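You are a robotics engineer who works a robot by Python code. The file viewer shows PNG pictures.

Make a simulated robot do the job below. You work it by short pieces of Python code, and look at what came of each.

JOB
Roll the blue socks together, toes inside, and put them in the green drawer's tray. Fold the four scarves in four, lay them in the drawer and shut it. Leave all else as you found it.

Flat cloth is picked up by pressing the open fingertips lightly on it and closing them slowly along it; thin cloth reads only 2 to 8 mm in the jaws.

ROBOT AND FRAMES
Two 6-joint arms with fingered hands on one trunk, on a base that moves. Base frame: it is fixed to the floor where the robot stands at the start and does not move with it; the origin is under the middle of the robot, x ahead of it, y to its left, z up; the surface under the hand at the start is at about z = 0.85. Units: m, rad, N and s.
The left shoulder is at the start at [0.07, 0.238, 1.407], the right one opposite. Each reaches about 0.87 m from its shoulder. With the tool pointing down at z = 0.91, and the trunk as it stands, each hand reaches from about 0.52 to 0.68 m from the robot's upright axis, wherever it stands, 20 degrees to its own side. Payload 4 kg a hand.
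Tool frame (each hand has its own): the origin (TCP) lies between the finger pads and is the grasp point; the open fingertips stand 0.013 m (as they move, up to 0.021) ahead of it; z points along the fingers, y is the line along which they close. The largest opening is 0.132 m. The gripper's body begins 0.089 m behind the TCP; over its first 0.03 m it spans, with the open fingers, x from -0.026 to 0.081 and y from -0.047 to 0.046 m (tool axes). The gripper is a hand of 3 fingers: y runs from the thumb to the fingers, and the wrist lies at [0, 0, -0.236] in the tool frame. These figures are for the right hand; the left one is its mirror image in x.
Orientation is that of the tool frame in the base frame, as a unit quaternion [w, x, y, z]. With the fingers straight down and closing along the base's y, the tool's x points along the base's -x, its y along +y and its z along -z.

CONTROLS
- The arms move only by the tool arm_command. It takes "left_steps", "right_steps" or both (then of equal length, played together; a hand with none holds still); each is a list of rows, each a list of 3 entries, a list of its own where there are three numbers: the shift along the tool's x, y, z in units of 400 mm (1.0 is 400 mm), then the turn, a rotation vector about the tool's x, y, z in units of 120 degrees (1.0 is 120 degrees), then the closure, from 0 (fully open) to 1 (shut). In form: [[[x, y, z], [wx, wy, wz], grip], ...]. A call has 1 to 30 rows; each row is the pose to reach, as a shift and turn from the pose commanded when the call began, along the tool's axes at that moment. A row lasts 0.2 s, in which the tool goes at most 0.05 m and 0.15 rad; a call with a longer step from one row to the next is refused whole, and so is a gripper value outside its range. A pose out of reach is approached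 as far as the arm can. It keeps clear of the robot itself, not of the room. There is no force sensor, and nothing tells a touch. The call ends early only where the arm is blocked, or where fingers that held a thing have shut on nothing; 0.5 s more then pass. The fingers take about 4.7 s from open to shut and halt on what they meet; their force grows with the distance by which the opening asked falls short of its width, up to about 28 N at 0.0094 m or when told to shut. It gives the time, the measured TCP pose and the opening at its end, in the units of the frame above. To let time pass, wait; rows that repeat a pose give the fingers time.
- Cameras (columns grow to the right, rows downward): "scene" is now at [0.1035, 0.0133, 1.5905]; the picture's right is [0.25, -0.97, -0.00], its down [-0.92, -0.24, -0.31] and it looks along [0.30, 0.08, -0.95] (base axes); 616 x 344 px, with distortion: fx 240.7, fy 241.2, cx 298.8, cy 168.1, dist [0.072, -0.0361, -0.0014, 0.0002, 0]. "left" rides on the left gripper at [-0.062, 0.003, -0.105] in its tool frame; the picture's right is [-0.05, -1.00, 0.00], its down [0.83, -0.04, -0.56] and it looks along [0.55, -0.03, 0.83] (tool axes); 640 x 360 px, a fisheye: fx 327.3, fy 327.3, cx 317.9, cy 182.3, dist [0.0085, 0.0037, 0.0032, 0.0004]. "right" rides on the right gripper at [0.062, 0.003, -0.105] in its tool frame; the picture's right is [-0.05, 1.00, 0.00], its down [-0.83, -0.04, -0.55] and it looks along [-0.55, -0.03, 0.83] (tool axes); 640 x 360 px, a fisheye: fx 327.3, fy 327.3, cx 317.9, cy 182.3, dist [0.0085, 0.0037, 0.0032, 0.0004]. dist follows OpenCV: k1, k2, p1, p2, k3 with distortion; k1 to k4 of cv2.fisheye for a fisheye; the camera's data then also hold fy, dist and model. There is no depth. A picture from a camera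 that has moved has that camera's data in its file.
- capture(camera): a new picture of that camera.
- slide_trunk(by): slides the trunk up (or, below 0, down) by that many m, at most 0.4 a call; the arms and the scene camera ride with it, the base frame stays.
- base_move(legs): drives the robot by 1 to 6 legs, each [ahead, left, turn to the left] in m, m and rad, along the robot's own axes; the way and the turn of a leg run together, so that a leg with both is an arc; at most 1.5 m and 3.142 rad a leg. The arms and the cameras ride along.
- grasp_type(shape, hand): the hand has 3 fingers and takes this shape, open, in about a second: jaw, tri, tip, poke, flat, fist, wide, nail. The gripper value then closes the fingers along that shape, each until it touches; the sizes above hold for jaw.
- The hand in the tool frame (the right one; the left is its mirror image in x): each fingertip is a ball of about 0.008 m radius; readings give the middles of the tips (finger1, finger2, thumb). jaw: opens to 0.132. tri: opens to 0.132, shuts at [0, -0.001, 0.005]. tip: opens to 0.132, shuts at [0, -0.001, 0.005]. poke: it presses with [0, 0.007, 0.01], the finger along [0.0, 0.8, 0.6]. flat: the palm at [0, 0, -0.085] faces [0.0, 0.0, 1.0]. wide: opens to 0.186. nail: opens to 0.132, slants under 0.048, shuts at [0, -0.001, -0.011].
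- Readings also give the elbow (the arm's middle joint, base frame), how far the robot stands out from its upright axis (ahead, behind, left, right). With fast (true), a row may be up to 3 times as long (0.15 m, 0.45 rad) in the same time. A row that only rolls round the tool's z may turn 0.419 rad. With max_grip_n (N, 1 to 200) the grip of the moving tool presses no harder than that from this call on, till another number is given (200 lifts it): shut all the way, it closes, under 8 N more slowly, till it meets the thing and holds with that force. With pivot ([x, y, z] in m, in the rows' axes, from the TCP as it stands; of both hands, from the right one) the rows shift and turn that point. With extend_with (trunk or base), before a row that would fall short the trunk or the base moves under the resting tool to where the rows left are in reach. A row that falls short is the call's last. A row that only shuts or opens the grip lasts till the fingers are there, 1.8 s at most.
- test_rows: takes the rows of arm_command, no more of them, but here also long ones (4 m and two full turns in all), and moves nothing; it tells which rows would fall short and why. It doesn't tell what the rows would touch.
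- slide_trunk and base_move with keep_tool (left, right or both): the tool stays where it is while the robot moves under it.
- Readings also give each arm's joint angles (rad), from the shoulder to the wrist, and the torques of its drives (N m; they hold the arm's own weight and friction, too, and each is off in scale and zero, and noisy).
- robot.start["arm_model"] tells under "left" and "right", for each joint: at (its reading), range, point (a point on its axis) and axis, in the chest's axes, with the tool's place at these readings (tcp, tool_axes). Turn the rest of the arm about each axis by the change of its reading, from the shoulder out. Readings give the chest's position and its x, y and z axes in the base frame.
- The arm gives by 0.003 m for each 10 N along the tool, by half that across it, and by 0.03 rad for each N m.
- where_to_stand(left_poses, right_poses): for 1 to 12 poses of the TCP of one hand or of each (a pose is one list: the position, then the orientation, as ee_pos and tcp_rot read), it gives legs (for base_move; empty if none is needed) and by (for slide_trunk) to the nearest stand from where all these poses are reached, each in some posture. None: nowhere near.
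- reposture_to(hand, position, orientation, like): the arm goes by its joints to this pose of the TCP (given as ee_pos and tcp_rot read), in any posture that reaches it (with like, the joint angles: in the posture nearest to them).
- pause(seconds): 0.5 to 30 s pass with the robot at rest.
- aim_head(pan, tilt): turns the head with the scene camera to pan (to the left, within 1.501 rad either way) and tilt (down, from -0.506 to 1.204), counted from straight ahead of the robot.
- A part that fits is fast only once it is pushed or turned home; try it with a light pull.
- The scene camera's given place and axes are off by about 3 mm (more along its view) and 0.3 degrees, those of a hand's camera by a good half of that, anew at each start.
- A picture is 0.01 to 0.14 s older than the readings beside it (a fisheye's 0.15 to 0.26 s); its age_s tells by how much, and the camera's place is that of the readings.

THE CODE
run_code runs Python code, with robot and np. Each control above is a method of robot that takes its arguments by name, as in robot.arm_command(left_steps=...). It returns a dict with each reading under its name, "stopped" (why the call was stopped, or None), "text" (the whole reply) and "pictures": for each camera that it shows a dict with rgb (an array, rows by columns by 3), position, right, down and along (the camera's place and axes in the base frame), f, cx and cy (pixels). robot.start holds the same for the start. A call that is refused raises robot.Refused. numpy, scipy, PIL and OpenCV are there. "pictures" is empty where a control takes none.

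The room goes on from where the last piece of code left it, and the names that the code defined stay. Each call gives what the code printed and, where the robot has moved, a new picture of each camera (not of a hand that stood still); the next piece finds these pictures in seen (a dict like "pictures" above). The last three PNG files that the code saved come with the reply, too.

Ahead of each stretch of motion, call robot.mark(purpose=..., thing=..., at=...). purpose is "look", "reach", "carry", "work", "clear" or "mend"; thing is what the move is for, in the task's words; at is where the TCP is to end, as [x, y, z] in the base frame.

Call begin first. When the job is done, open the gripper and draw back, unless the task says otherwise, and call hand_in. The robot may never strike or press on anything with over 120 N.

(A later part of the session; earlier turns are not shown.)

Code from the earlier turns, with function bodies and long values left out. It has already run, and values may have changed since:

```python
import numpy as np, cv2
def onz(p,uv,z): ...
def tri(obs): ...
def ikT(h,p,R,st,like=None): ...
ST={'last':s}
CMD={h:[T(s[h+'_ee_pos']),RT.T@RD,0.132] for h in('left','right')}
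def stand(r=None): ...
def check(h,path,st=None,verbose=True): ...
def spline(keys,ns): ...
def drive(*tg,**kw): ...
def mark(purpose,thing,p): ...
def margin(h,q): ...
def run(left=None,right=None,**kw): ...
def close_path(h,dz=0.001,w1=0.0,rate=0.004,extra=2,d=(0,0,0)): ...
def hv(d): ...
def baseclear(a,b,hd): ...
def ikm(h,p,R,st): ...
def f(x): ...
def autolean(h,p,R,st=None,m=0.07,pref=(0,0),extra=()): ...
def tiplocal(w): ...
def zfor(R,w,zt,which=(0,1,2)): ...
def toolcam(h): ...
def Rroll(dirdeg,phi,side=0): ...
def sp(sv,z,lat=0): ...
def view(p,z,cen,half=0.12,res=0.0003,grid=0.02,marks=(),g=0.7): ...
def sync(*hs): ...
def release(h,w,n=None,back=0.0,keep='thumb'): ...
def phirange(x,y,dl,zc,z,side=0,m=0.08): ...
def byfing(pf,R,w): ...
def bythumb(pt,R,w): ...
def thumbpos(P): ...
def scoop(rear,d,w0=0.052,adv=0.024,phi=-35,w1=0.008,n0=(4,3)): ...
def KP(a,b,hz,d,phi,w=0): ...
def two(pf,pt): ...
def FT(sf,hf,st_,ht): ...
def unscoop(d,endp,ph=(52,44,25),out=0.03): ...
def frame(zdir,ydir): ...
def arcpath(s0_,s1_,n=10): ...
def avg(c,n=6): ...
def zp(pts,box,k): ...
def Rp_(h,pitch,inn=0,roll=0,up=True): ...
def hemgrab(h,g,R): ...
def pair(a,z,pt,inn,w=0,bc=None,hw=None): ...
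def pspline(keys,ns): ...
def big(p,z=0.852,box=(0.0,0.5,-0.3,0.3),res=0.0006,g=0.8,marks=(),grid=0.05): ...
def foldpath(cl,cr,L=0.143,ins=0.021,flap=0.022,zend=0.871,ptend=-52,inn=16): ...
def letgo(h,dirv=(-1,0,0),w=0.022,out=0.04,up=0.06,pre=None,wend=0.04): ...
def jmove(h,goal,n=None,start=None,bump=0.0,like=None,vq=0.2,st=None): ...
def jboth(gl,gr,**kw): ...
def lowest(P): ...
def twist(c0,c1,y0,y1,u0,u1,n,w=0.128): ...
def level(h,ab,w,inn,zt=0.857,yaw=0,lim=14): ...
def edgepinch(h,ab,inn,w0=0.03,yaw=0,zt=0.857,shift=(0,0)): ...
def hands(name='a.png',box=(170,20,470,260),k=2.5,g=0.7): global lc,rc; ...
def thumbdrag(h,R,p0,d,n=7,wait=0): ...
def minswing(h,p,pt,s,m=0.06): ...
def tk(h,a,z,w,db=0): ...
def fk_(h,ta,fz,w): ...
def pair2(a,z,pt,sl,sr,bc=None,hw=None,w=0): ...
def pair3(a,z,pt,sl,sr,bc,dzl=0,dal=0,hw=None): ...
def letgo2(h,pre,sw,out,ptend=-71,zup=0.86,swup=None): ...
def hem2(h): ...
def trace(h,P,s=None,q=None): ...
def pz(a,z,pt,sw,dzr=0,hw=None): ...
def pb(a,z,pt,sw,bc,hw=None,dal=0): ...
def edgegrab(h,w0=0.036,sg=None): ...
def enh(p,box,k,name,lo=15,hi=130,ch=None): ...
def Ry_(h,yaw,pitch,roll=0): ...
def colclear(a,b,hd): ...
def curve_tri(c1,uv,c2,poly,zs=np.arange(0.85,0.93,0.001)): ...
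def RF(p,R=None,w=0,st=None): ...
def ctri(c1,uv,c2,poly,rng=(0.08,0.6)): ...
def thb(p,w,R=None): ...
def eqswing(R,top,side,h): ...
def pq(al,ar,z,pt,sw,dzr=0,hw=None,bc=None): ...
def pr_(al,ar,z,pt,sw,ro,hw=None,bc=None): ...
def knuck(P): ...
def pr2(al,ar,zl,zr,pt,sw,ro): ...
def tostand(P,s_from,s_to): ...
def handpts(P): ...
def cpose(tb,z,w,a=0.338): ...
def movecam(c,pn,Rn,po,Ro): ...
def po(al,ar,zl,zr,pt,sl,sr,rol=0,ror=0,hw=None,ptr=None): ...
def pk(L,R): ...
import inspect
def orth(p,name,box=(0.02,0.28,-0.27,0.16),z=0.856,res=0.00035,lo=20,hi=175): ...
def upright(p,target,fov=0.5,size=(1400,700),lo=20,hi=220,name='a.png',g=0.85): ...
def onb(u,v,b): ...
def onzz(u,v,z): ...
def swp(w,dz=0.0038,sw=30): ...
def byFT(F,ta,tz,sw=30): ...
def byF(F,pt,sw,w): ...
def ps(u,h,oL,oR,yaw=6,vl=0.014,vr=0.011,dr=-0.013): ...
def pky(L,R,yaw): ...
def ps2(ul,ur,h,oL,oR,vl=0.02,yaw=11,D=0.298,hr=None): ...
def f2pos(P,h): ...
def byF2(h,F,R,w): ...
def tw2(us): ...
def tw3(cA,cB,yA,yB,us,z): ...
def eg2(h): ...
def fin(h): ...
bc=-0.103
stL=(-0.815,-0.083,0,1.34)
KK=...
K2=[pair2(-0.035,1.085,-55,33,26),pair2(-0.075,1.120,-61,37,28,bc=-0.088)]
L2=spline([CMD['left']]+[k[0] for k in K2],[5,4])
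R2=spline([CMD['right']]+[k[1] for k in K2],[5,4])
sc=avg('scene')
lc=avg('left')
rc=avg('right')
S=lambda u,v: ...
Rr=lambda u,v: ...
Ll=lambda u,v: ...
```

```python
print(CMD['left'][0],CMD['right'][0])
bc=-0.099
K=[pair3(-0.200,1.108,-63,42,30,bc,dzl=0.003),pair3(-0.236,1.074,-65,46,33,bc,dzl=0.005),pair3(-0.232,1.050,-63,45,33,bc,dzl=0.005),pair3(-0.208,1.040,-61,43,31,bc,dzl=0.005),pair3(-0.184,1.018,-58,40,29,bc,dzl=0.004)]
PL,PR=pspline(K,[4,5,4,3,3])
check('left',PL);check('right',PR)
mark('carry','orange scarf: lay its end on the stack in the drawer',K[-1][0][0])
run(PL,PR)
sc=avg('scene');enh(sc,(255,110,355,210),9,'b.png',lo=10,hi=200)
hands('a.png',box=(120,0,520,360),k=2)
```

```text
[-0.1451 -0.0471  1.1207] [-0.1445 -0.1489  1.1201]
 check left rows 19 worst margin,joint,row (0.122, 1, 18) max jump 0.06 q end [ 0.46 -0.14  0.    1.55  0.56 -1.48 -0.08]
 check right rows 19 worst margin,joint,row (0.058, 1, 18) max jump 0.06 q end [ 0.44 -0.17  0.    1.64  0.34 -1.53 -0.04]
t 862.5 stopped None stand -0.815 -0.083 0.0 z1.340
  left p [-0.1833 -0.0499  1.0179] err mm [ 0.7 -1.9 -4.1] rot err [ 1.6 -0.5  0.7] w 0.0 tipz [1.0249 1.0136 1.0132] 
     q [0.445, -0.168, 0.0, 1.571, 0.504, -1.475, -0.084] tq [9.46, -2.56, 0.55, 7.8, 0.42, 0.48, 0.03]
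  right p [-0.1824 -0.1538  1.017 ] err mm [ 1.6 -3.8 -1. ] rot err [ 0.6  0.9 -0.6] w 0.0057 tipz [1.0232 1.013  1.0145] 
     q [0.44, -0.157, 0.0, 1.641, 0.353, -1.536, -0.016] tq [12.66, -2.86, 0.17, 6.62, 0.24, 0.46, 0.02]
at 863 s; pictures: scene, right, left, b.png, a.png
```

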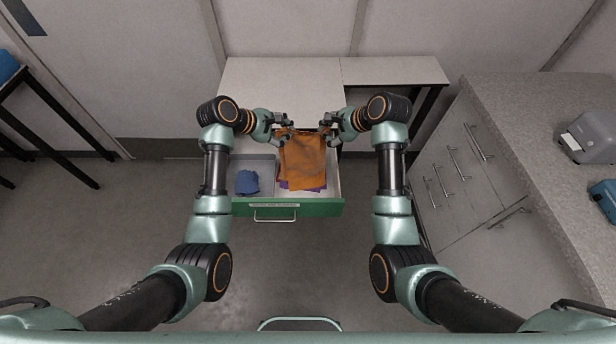

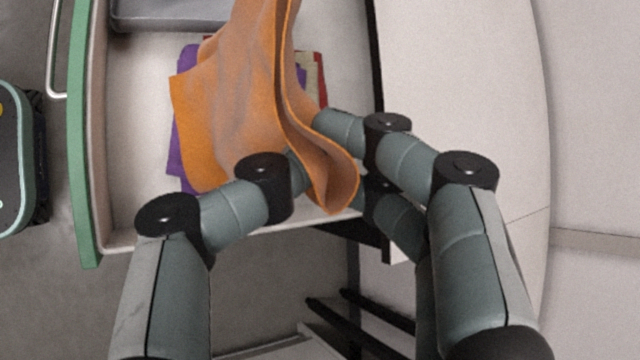

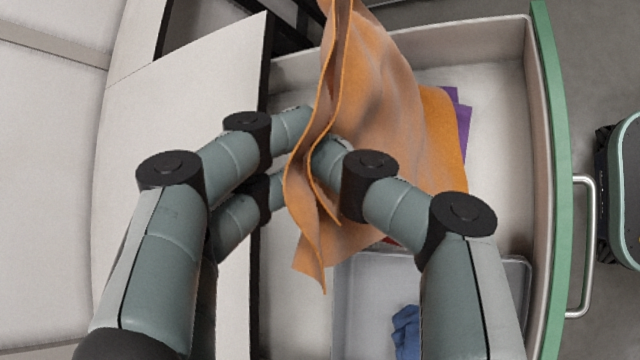

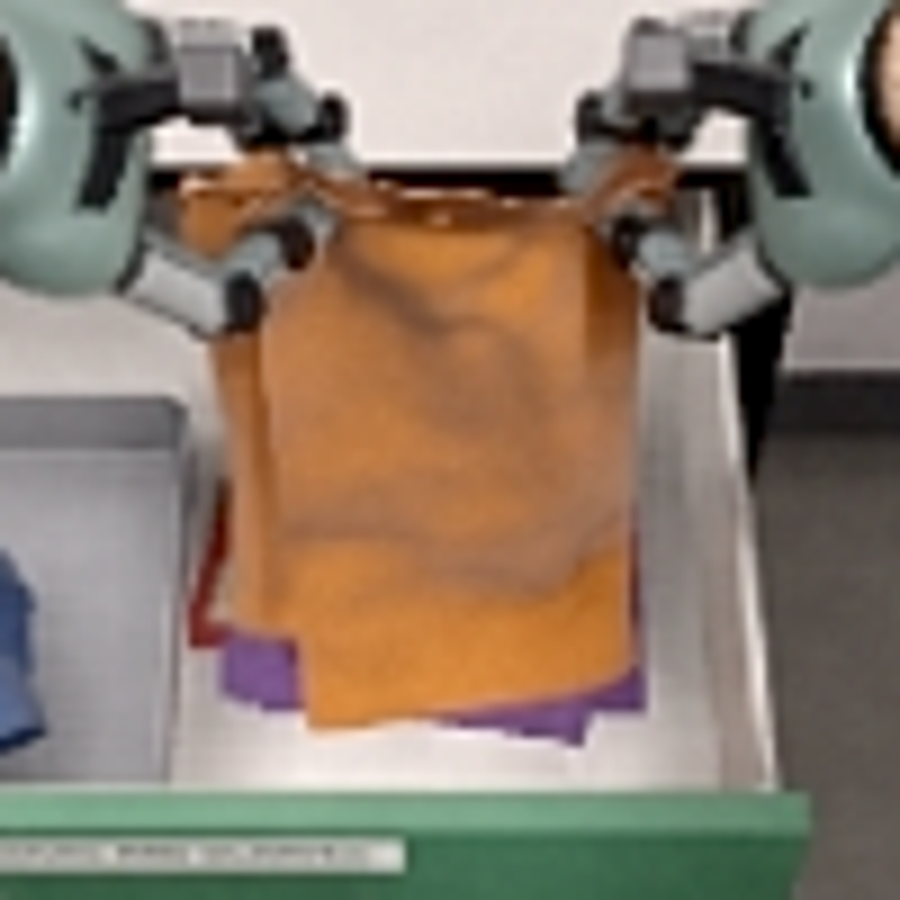

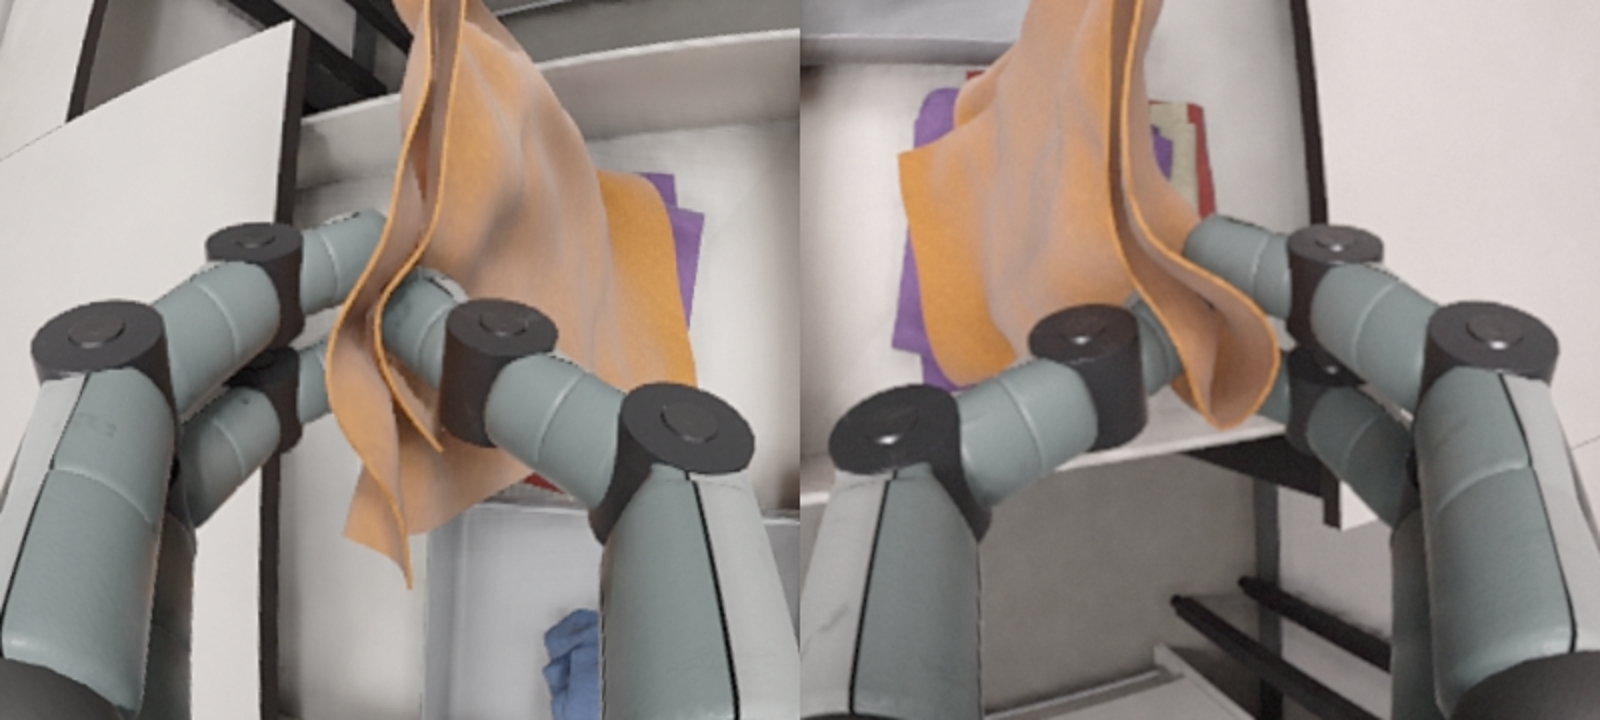

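```python
enh(rc,(160,15,260,105),10,'a.png',lo=30,hi=230)
orth(sc,'b.png',box=(-0.28,-0.1,-0.23,0.04),res=0.00025,z=0.755,lo=10,hi=200)
```

```text
at 863 s; pictures: a.png, b.png
```

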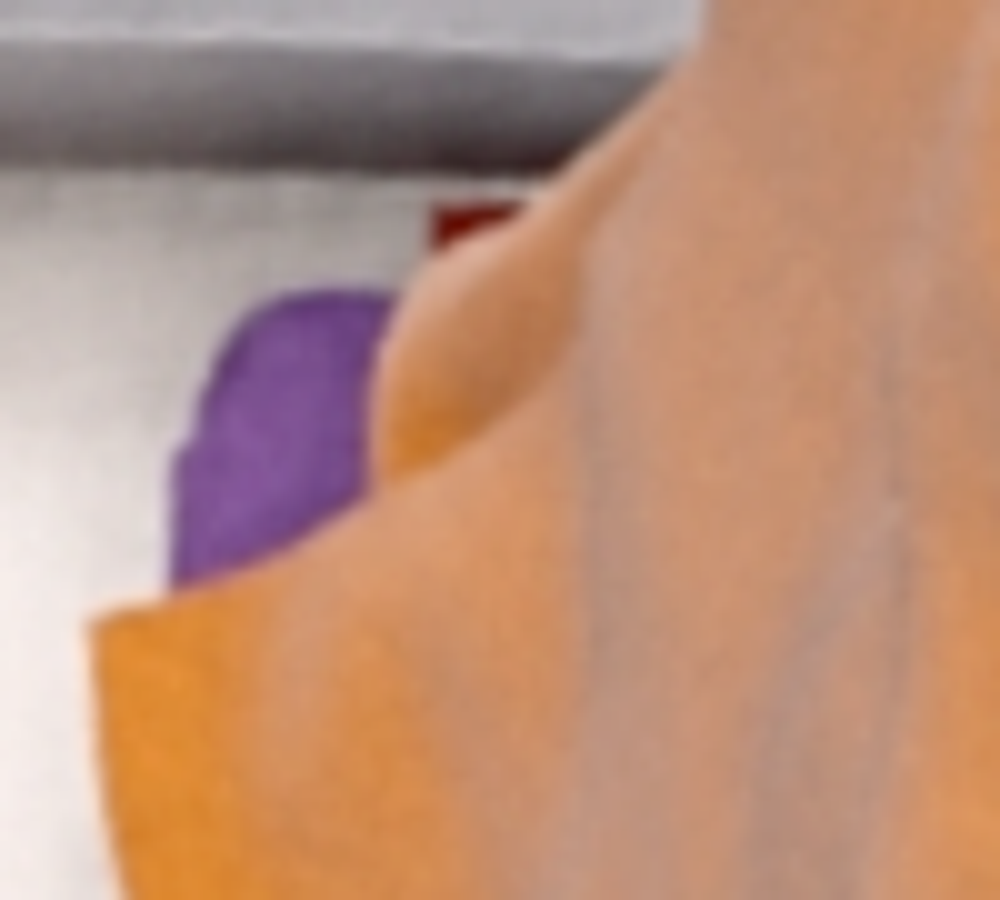

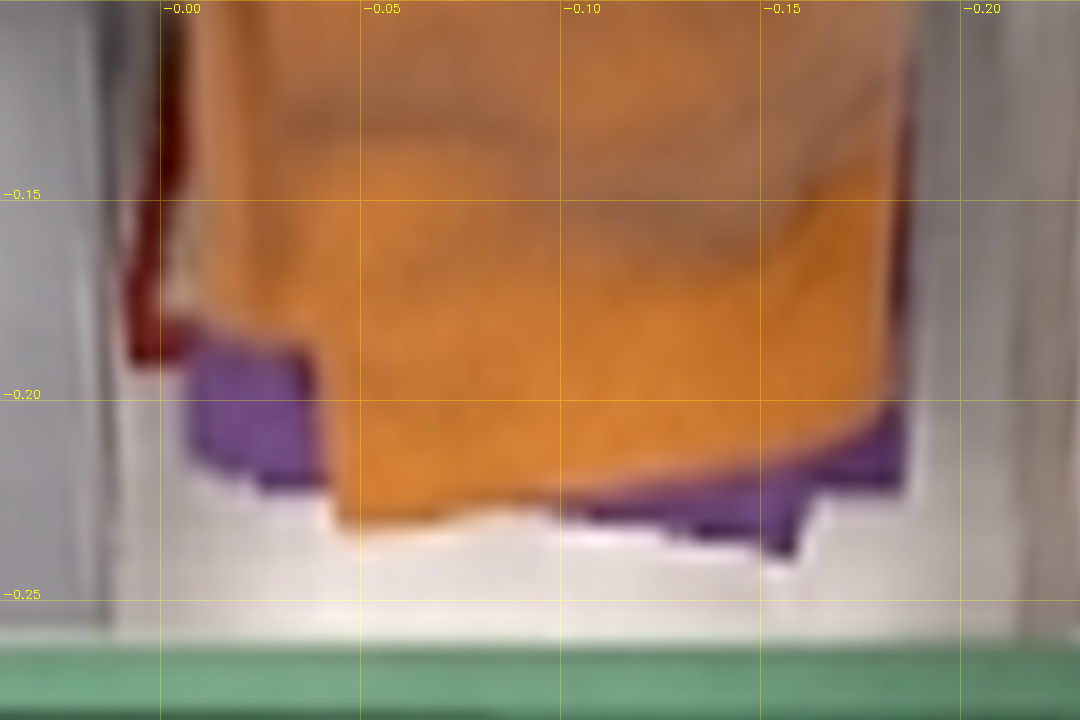

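```python
K=[pair3(-0.128,1.022,-56,36,26,bc,dzl=0.005)]
PL,PR=pspline(K,[6])
run(PL,PR)
sc=avg('scene');rc=avg('right')
enh(rc,(100,0,280,200),5,'a.png',lo=30,hi=230)
orth(sc,'b.png',box=(-0.28,-0.1,-0.23,0.04),res=0.00025,z=0.755,lo=10,hi=200)
```

```text
t 865.1 stopped None stand -0.815 -0.083 0.0 z1.340
  left p [-0.1276 -0.0498  1.0235] err mm [ 0.4 -1.8 -3.5] rot err [ 1.3 -0.6  0.3] w 0.0 tipz [1.03   1.02   1.0186] 
     q [0.597, -0.169, 0.0, 1.354, 0.447, -1.372, -0.106] tq [10.95, -2.57, 0.6, 8.04, 0.39, 0.55, 0.0]
  right p [-0.126  -0.1542  1.0206] err mm [ 2.  -4.2 -1.4] rot err [ 0.7  1.2 -0.8] w 0.0057 tipz [1.0264 1.0173 1.0179] 
     q [0.592, -0.155, 0.0, 1.414, 0.304, -1.426, -0.024] tq [14.58, -2.68, 0.23, 6.91, 0.26, 0.49, 0.01]
at 866 s; pictures: scene, right, left, a.png, b.png
```

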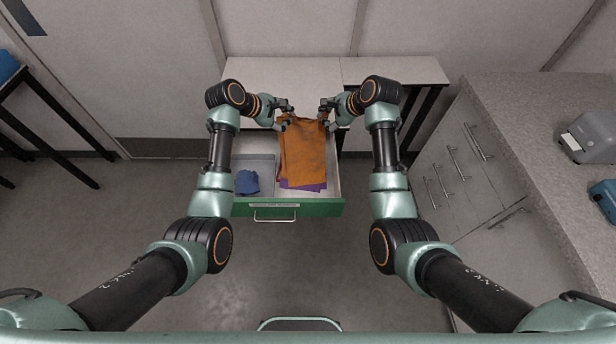

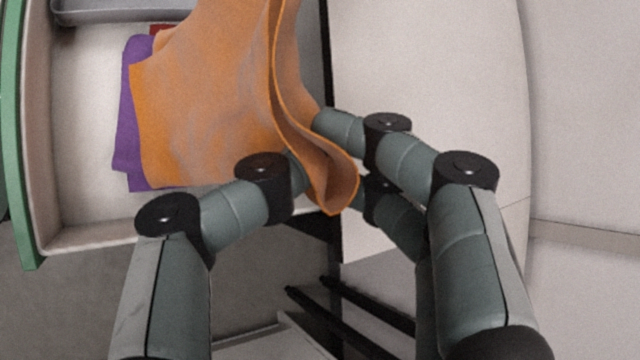

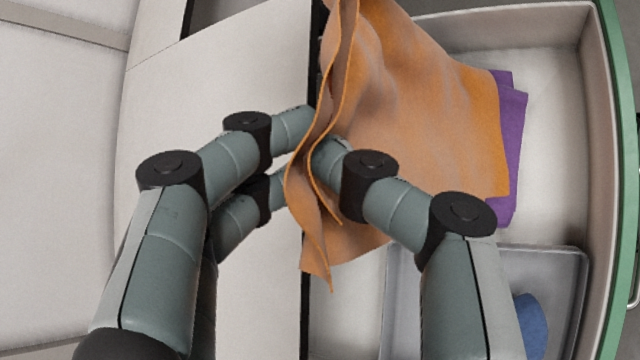

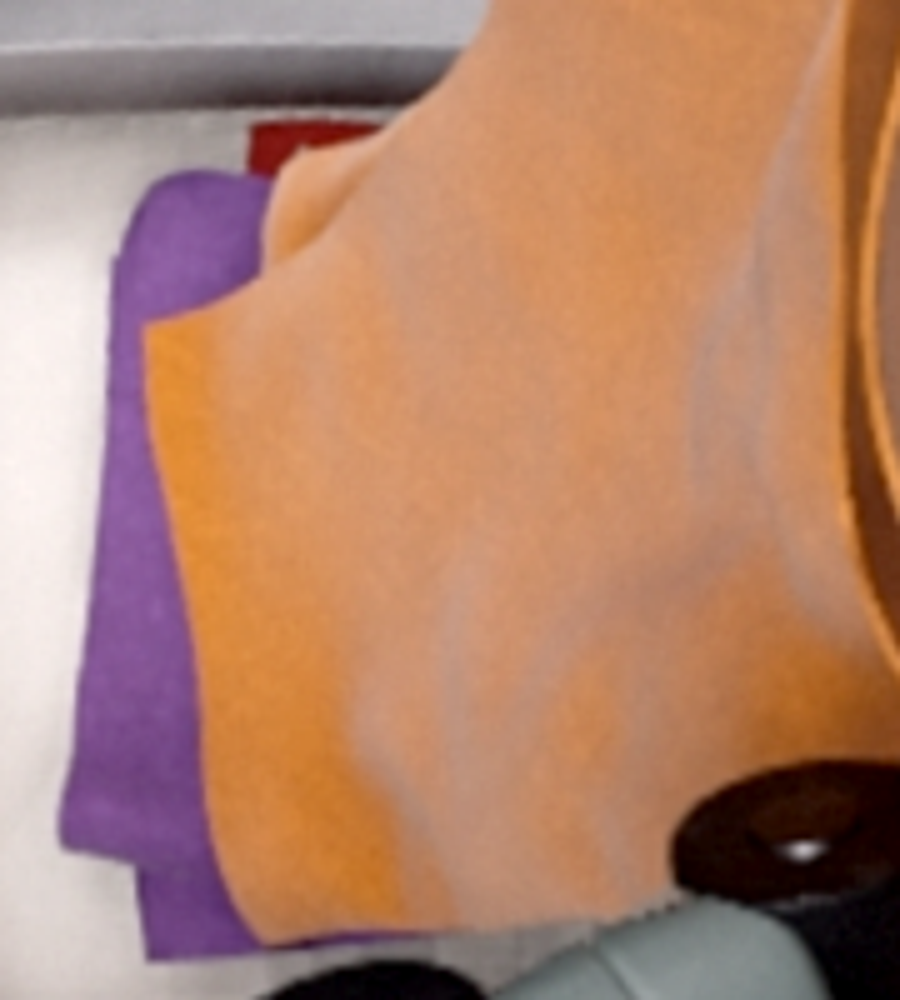

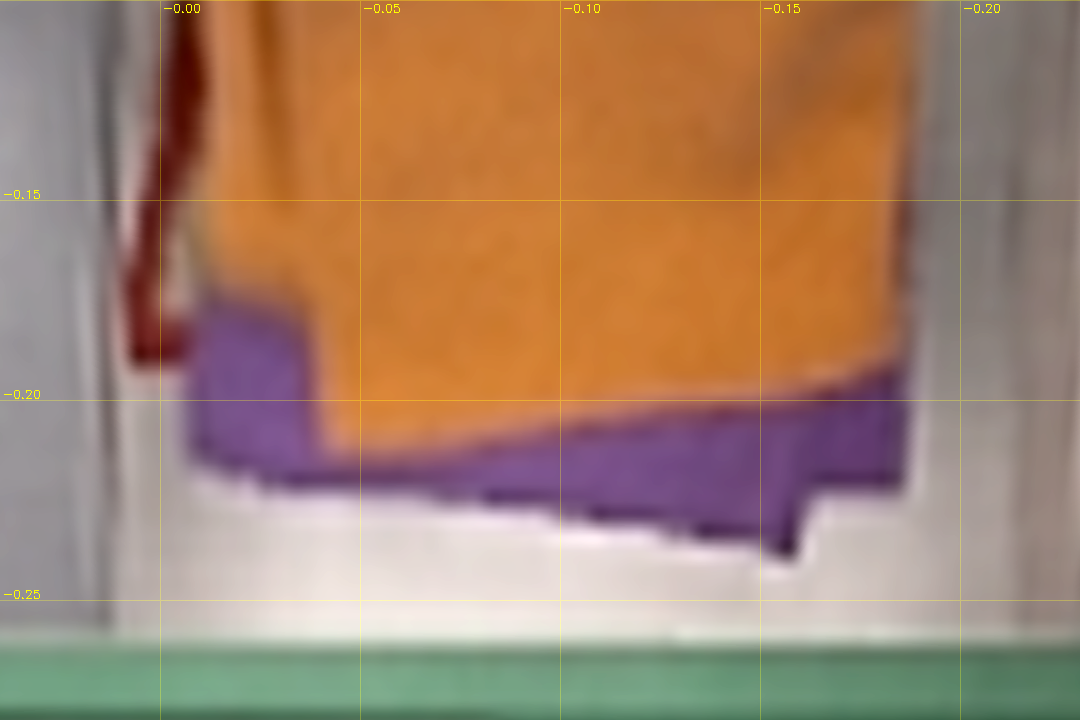

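```python
K=[pair3(-0.122,1.021,-55,34,25,bc,dzl=0.012,dal=0.012)]
PL,PR=pspline(K,[4])
run(PL,PR)
sc=avg('scene');rc=avg('right')
enh(rc,(100,0,280,200),5,'a.png',lo=30,hi=230)
orth(sc,'b.png',box=(-0.28,-0.1,-0.23,0.04),res=0.00025,z=0.755,lo=10,hi=200)
```

```text
t 866.9 stopped None stand -0.815 -0.083 0.0 z1.340
  left p [-0.1095 -0.0494  1.0295] err mm [ 0.5 -1.4 -3.5] rot err [ 1.5 -0.7  0.4] w 0.0 tipz [1.0357 1.0265 1.0246] 
     q [0.644, -0.18, 0.0, 1.299, 0.4, -1.337, -0.105] tq [11.62, -2.02, 0.51, 8.14, 0.12, 0.76, 0.0]
  right p [-0.1196 -0.1541  1.0187] err mm [ 2.4 -4.1 -2.3] rot err [ 0.6  1.  -0.7] w 0.0057 tipz [1.0243 1.0158 1.0159] 
     q [0.595, -0.164, 0.0, 1.396, 0.278, -1.396, -0.035] tq [15.23, -2.09, 0.22, 6.47, 0.0, 0.51, -0.02]
at 867 s; pictures: scene, right, left, a.png, b.png
```

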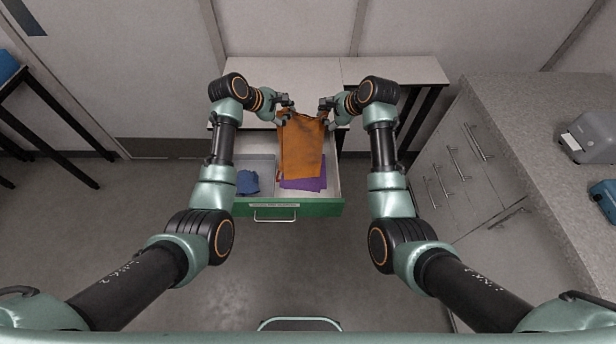

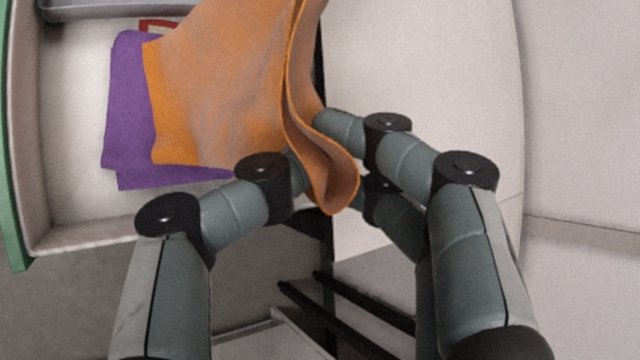

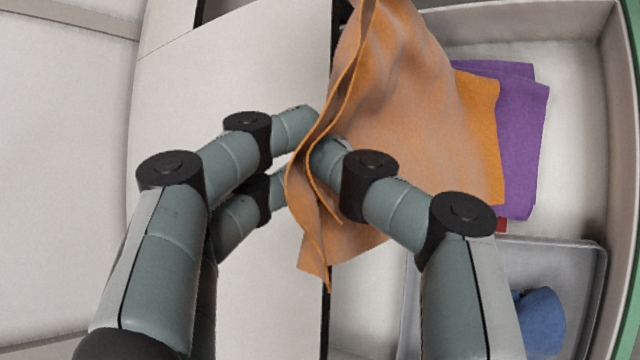

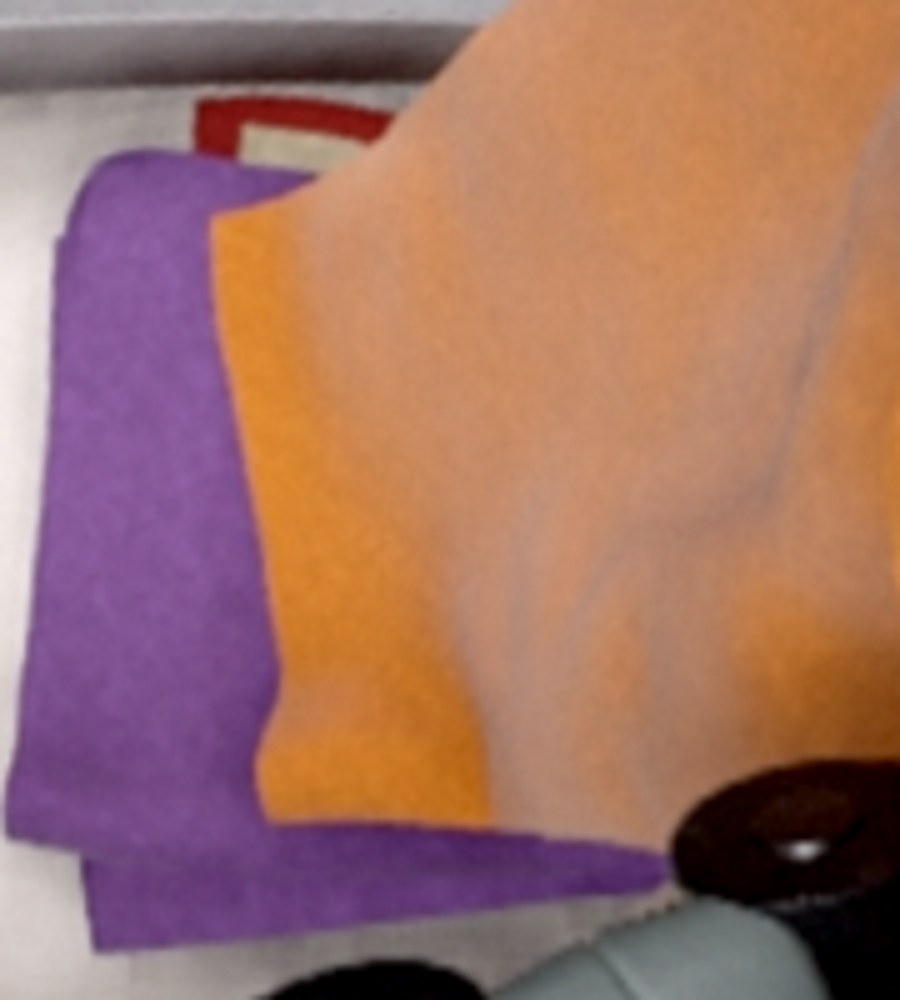

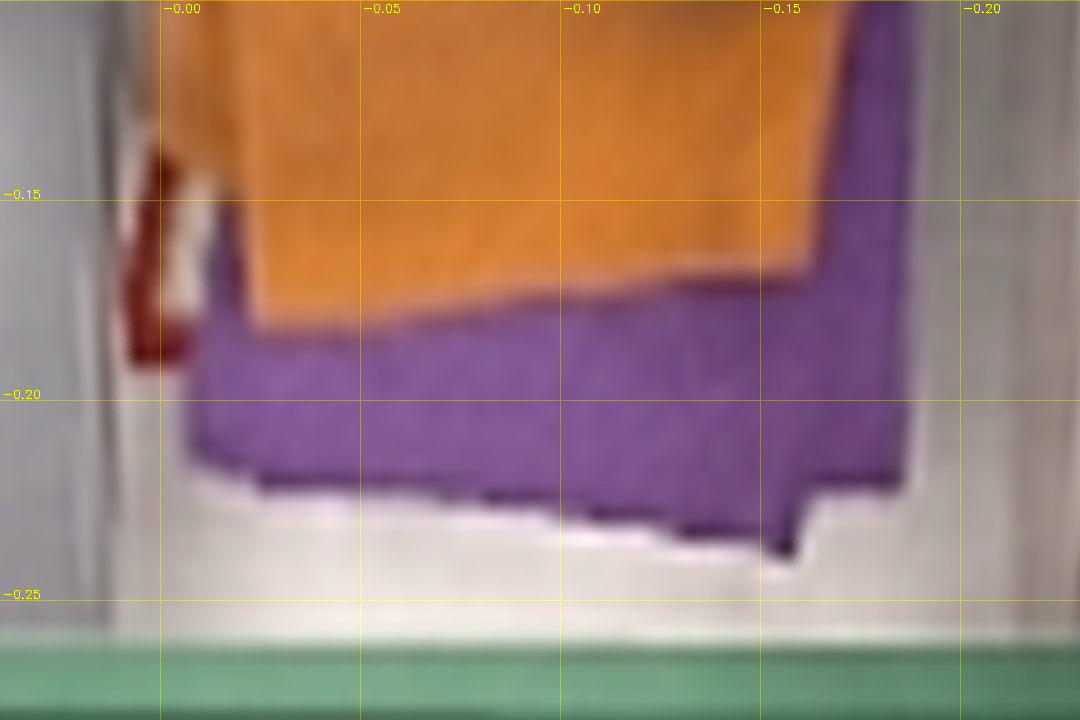

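```python
sc=avg('scene',10)
enh(sc,(262,135,332,200),14,'a.png',lo=10,hi=200)
```

```text
at 867 s; pictures: a.png
```

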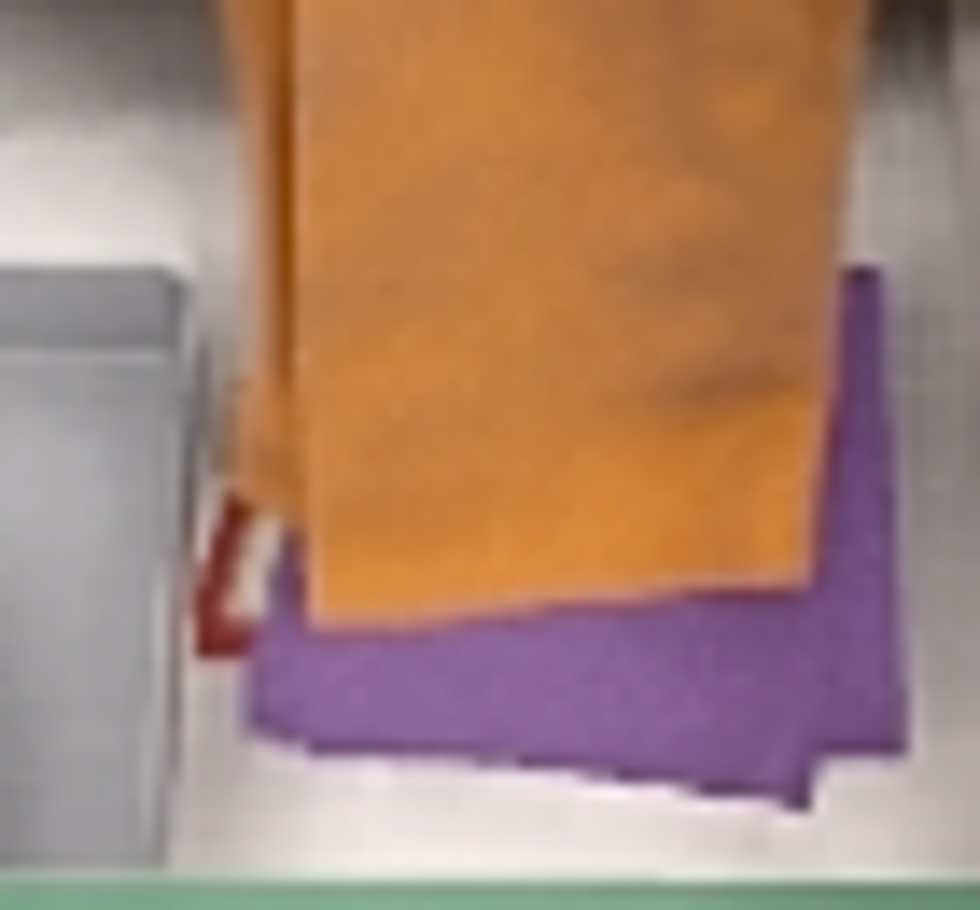

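```python
st=stand()
for k in [(-0.098,1.0,-53,32,23),(-0.065,0.950,-48,28,19),(-0.034,0.930,-43,24,15),(-0.018,0.910,-38,21,13),(-0.018,0.910,-42,21,13),(-0.030,0.882,-40,21,13),(-0.064,0.854,-47,22,14),(-0.096,0.823,-54,23,15),(-0.116,0.792,-56,23,15),(-0.140,0.780,-60,23,15)]:
    L,R=pair3(*k,-0.098);a=ikT('left',L[0],L[1],st,like=np.array(ST['last']['left_joint angles']));b=ikT('right',R[0],R[1],st,like=np.array(ST['last']['right_joint angles']))
    print(k,round(a[1],2),a[2],round(b[1],2),b[2],None if a[0] is None else np.round(a[0],2),None if b[0] is None else np.round(b[0],2))
```

```text
(-0.098, 1.0, -53, 32, 23) 0.18 1 0.14 1 [ 0.65 -0.17  0.    1.18  0.42 -1.22 -0.15] [ 0.62 -0.18  0.    1.27  0.23 -1.26 -0.08]
(-0.065, 0.95, -48, 28, 19) 0.19 1 0.14 1 [ 0.69 -0.17  0.    0.92  0.4  -0.93 -0.25] [ 0.65 -0.19  0.    1.03  0.18 -0.96 -0.12]
(-0.034, 0.93, -43, 24, 15) 0.22 1 0.16 1 [ 0.79 -0.18  0.    0.66  0.39 -0.67 -0.31] [ 0.73 -0.2   0.    0.79  0.1  -0.71 -0.09]
(-0.018, 0.91, -38, 21, 13) 0.03 3 0.2 1 [ 0.91 -0.19  0.    0.33  0.5  -0.38 -0.47] [ 0.8  -0.2   0.    0.56  0.07 -0.46 -0.08]
(-0.018, 0.91, -42, 21, 13) -9 -1 0.19 3 None [ 0.86 -0.19  0.    0.49  0.07 -0.52 -0.05]
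(-0.03, 0.882, -40, 21, 13) -9 -1 0.18 3 None [ 0.81 -0.19  0.    0.48  0.08 -0.42 -0.09]
(-0.064, 0.854, -47, 22, 14) 0.15 3 0.16 1 [ 0.79 -0.19  0.    0.45  0.41 -0.53 -0.35] [ 0.71 -0.19  0.    0.62  0.09 -0.59 -0.08]
(-0.096, 0.823, -54, 23, 15) 0.18 3 0.15 1 [ 0.75 -0.18  0.    0.48  0.39 -0.63 -0.3 ] [ 0.67 -0.19  0.    0.64  0.12 -0.69 -0.08]
(-0.116, 0.792, -56, 23, 15) 0.08 3 0.15 1 [ 0.75 -0.18  0.    0.38  0.43 -0.57 -0.34] [ 0.65 -0.18  0.    0.59  0.13 -0.65 -0.09]
(-0.14, 0.78, -60, 23, 15) 0.16 1 0.11 1 [ 0.66 -0.18  0.    0.53  0.35 -0.69 -0.25] [ 0.59 -0.19  0.    0.68  0.11 -0.75 -0.06]
at 867 s; pictures: none, as the robot has not moved
```

```python
bc=-0.099
K=[pair3(-0.097,0.998,-53,32,23,bc,dzl=0.008,dal=0.004),pair3(-0.076,0.968,-49,29,20,bc,dzl=0.004),pair3(-0.068,0.938,-46,26,17,bc,dzl=0.003)]
PL,PR=pspline(K,[3,3,3])
mark('work','orange scarf: second fold, in the drawer',(-0.14,-0.1,0.78))
run(PL,PR)
drive((-0.785,-0.083,0))
sc=avg('scene');enh(sc,(255,110,355,215),9,'b.png',lo=10,hi=200)
orth(sc,'c.png',box=(-0.28,0.0,-0.23,0.04),res=0.0003,z=0.755,lo=10,hi=200)
hands('a.png',box=(120,0,520,360),k=2)
```

```text
t 870.1 stopped None stand -0.815 -0.083 0.0 z1.340
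  left p [-0.0663 -0.0471  0.9384] err mm [ 1.7  0.9 -2.6] rot err [ 1.6 -0.5  0.5] w 0.0 tipz [0.9439 0.9381 0.9331] 
     q [0.642, -0.201, 0.0, 0.976, 0.298, -0.874, -0.236] tq [12.06, -2.53, 0.51, 8.0, 0.14, 0.75, 0.0]
  right p [-0.0674 -0.154   0.9354] err mm [ 0.6 -4.  -2.6] rot err [ 0.6  1.2 -0.7] w 0.0056 tipz [0.9405 0.9353 0.932 ] 
     q [0.614, -0.194, 0.0, 1.051, 0.129, -0.918, -0.087] tq [16.08, -1.82, 0.13, 6.8, 0.1, 0.58, -0.06]
t 871.7 stopped None stand -0.784 -0.083 0.0 z1.340
  left p [-0.0363 -0.0471  0.9376] err mm [ 1.7  0.9 -2.6] rot err [ 1.6 -0.5  0.5] w 0.0 tipz [0.9431 0.9373 0.9323] 
     q [0.642, -0.201, 0.0, 0.977, 0.298, -0.876, -0.236] tq [11.89, -1.89, 0.57, 8.29, -0.11, 0.69, 0.06]
  right p [-0.0379 -0.1548  0.9345] err mm [ 0.6 -4.  -2.6] rot err [ 0.6  1.2 -0.7] w 0.0056 tipz [0.9396 0.9344 0.9311] 
     q [0.611, -0.194, 0.0, 1.058, 0.131, -0.92, -0.089] tq [15.22, -2.14, 0.09, 6.99, -0.15, 0.57, -0.01]
at 873 s; pictures: scene, right, left, b.png, c.png, a.png
```

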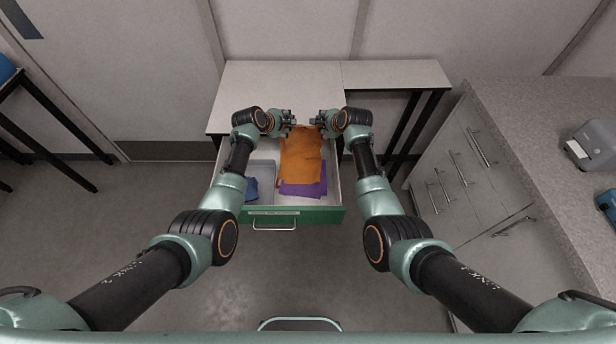

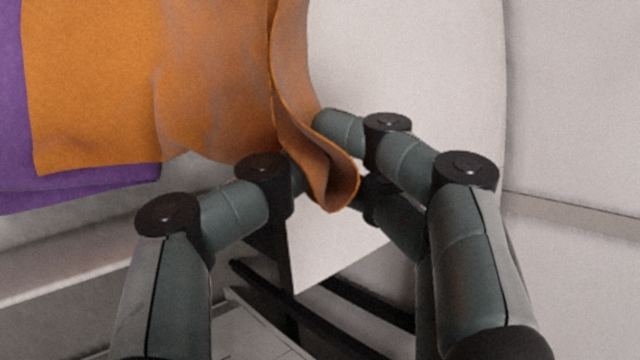

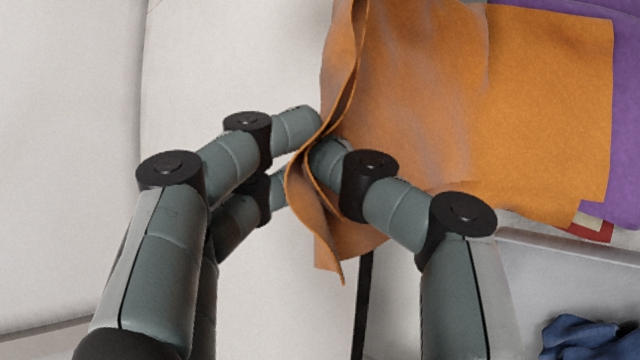

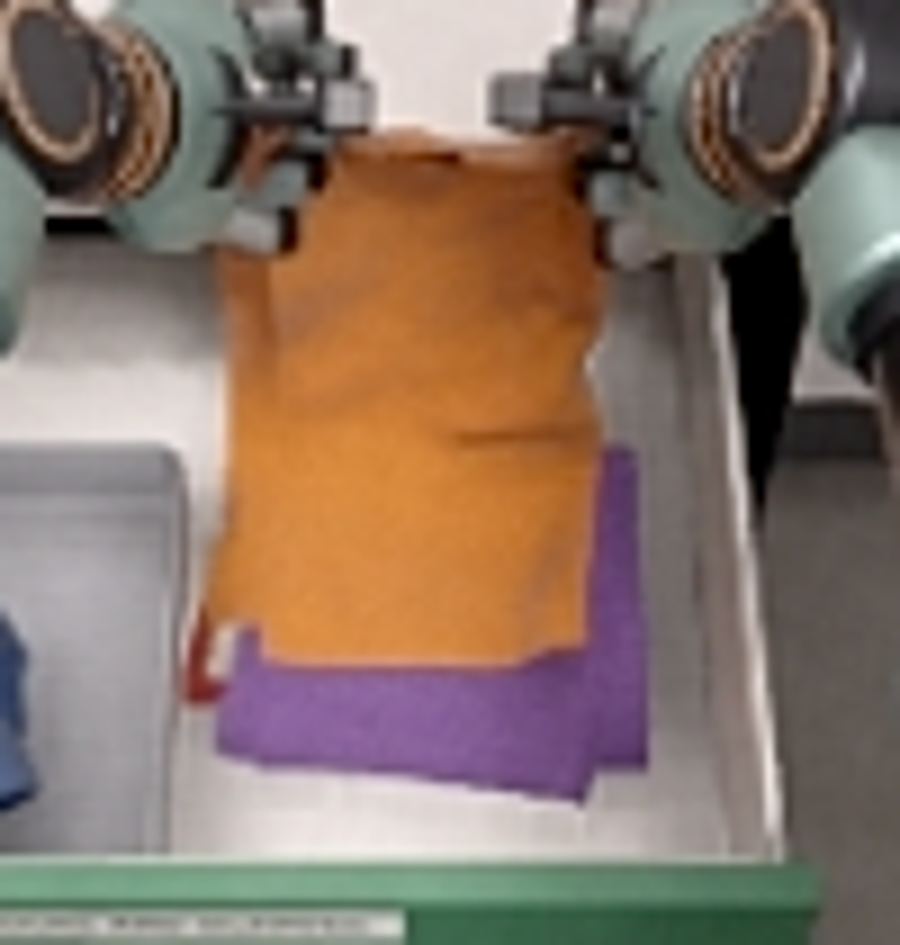

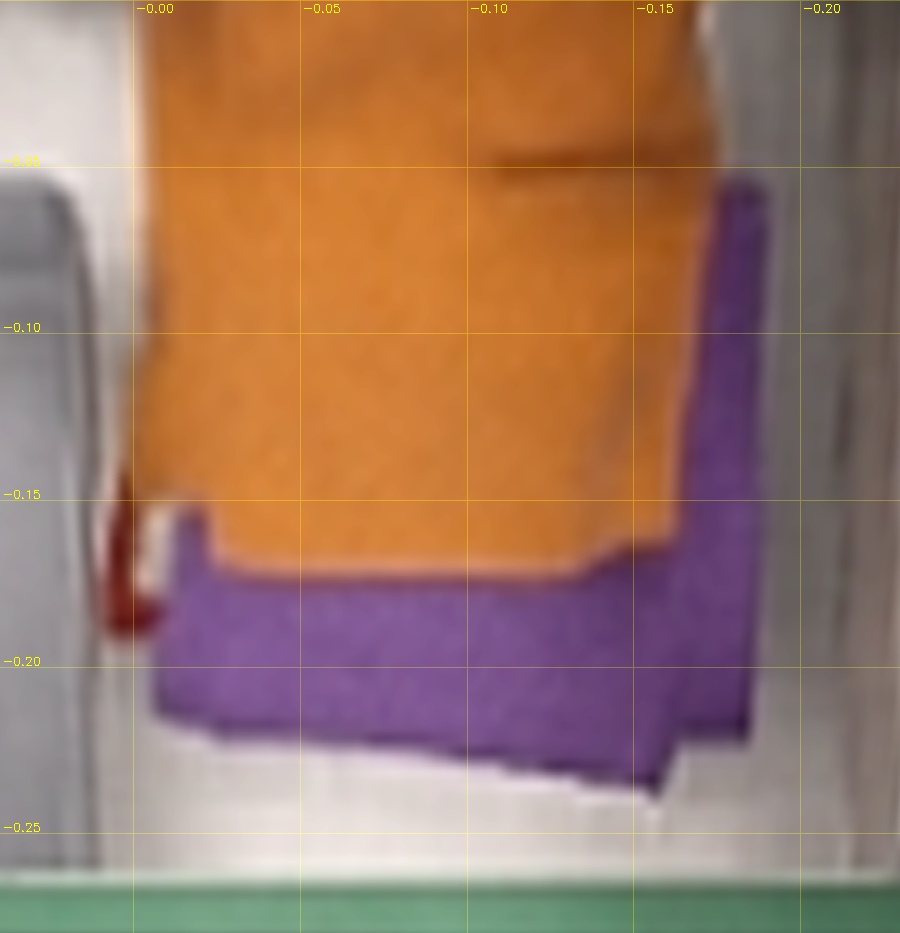

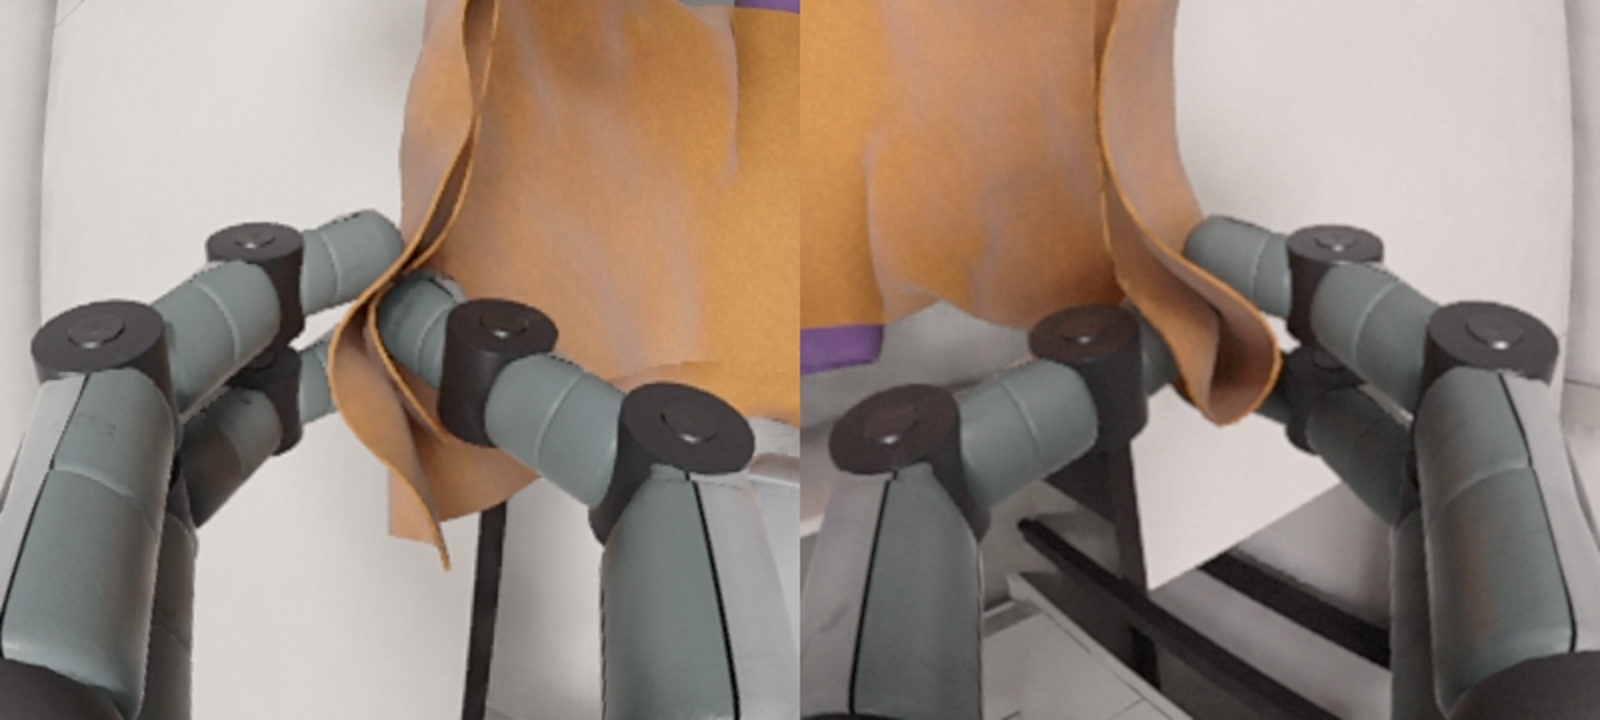

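```python
st=stand();bc=-0.097
KK=[(-0.020,0.915,-42,22,14),(-0.016,0.896,-41,20,13),(-0.026,0.872,-43,20,13),(-0.052,0.846,-48,21,14),(-0.082,0.820,-53,22,15),(-0.108,0.795,-56,23,15),(-0.130,0.782,-60,23,15)]
for k in KK:
    L,R=pair3(*k,bc,dzl=0.001);a=ikT('left',L[0],L[1],st,like=np.array(ST['last']['left_joint angles']));b=ikT('right',R[0],R[1],st,like=np.array(ST['last']['right_joint angles']))
    pts=np.vstack([handpts(R),R[0]+tiplocal(0.006)@R[1].T]);d=np.hypot(np.minimum(pts[:,0],0),np.maximum(pts[:,2]-0.85,0)+np.maximum(0.83-pts[:,2],0))
    low=pts[pts[:,2]<0.835]
    print(k,round(a[1],2),a[2],round(b[1],2),b[2],'edge',round(d.min(),3),'wall',None if not len(low) else round(low[:,1].min(),3))
```

```text
(-0.02, 0.915, -42, 22, 14) 0.13 1 0.09 1 edge 0.059 wall None
(-0.016, 0.896, -41, 20, 13) 0.13 1 0.1 1 edge 0.041 wall None
(-0.026, 0.872, -43, 20, 13) 0.14 1 0.11 1 edge 0.028 wall None
(-0.052, 0.846, -48, 21, 14) 0.13 1 0.1 1 edge 0.039 wall None
(-0.082, 0.82, -53, 22, 15) 0.1 1 0.07 1 edge 0.069 wall -0.173
(-0.108, 0.795, -56, 23, 15) 0.09 1 0.04 1 edge 0.092 wall -0.198
(-0.13, 0.782, -60, 23, 15) 0.06 1 0.01 1 edge 0.11 wall -0.198
at 873 s; pictures: none, as the robot has not moved
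```

```python
KK=[(-0.020,0.916,-44,22,14),(-0.015,0.896,-43,20,13),(-0.026,0.872,-44,20,13),(-0.050,0.846,-48,21,15),(-0.080,0.820,-53,22,17)]
K=[pair3(*k,bc,dzl=0.001) for k in KK]
PL,PR=pspline(K,[3,3,3,3,4])
check('left',PL);check('right',PR)
run(PL,PR)
sc=avg('scene');enh(sc,(255,110,355,215),9,'b.png',lo=10,hi=200)
hands('a.png',box=(120,0,520,360),k=2)
```

```text
check left rows 16 worst margin,joint,row (0.113, 1, 15) max jump 0.06 q end [ 0.62 -0.19  0.    0.68  0.3  -0.69 -0.24]
 check right rows 16 worst margin,joint,row (0.098, 1, 0) max jump 0.07 q end [ 0.58 -0.18  0.    0.78  0.17 -0.72 -0.14]
t 876.4 stopped None stand -0.786 -0.083 0.0 z1.340
  left p [-0.0783 -0.0425  0.8187] err mm [ 1.7  3.5 -2.3] rot err [ 1.7 -0.4  0.8] w 0.0 tipz [0.8229 0.8175 0.8136] 
     q [0.621, -0.201, 0.0, 0.691, 0.243, -0.677, -0.204] tq [11.35, -2.31, 0.57, 7.58, -0.06, 0.61, 0.03]
  right p [-0.0829 -0.1496  0.8188] err mm [-2.9 -1.6 -1.2] rot err [ 0.6  1.3 -0.7] w 0.0056 tipz [0.8231 0.8175 0.8159] 
     q [0.579, -0.18, 0.0, 0.791, 0.173, -0.75, -0.12] tq [15.43, -2.24, 0.34, 6.37, -0.02, 0.61, -0.02]
at 877 s; pictures: scene, right, left, b.png, a.png
```

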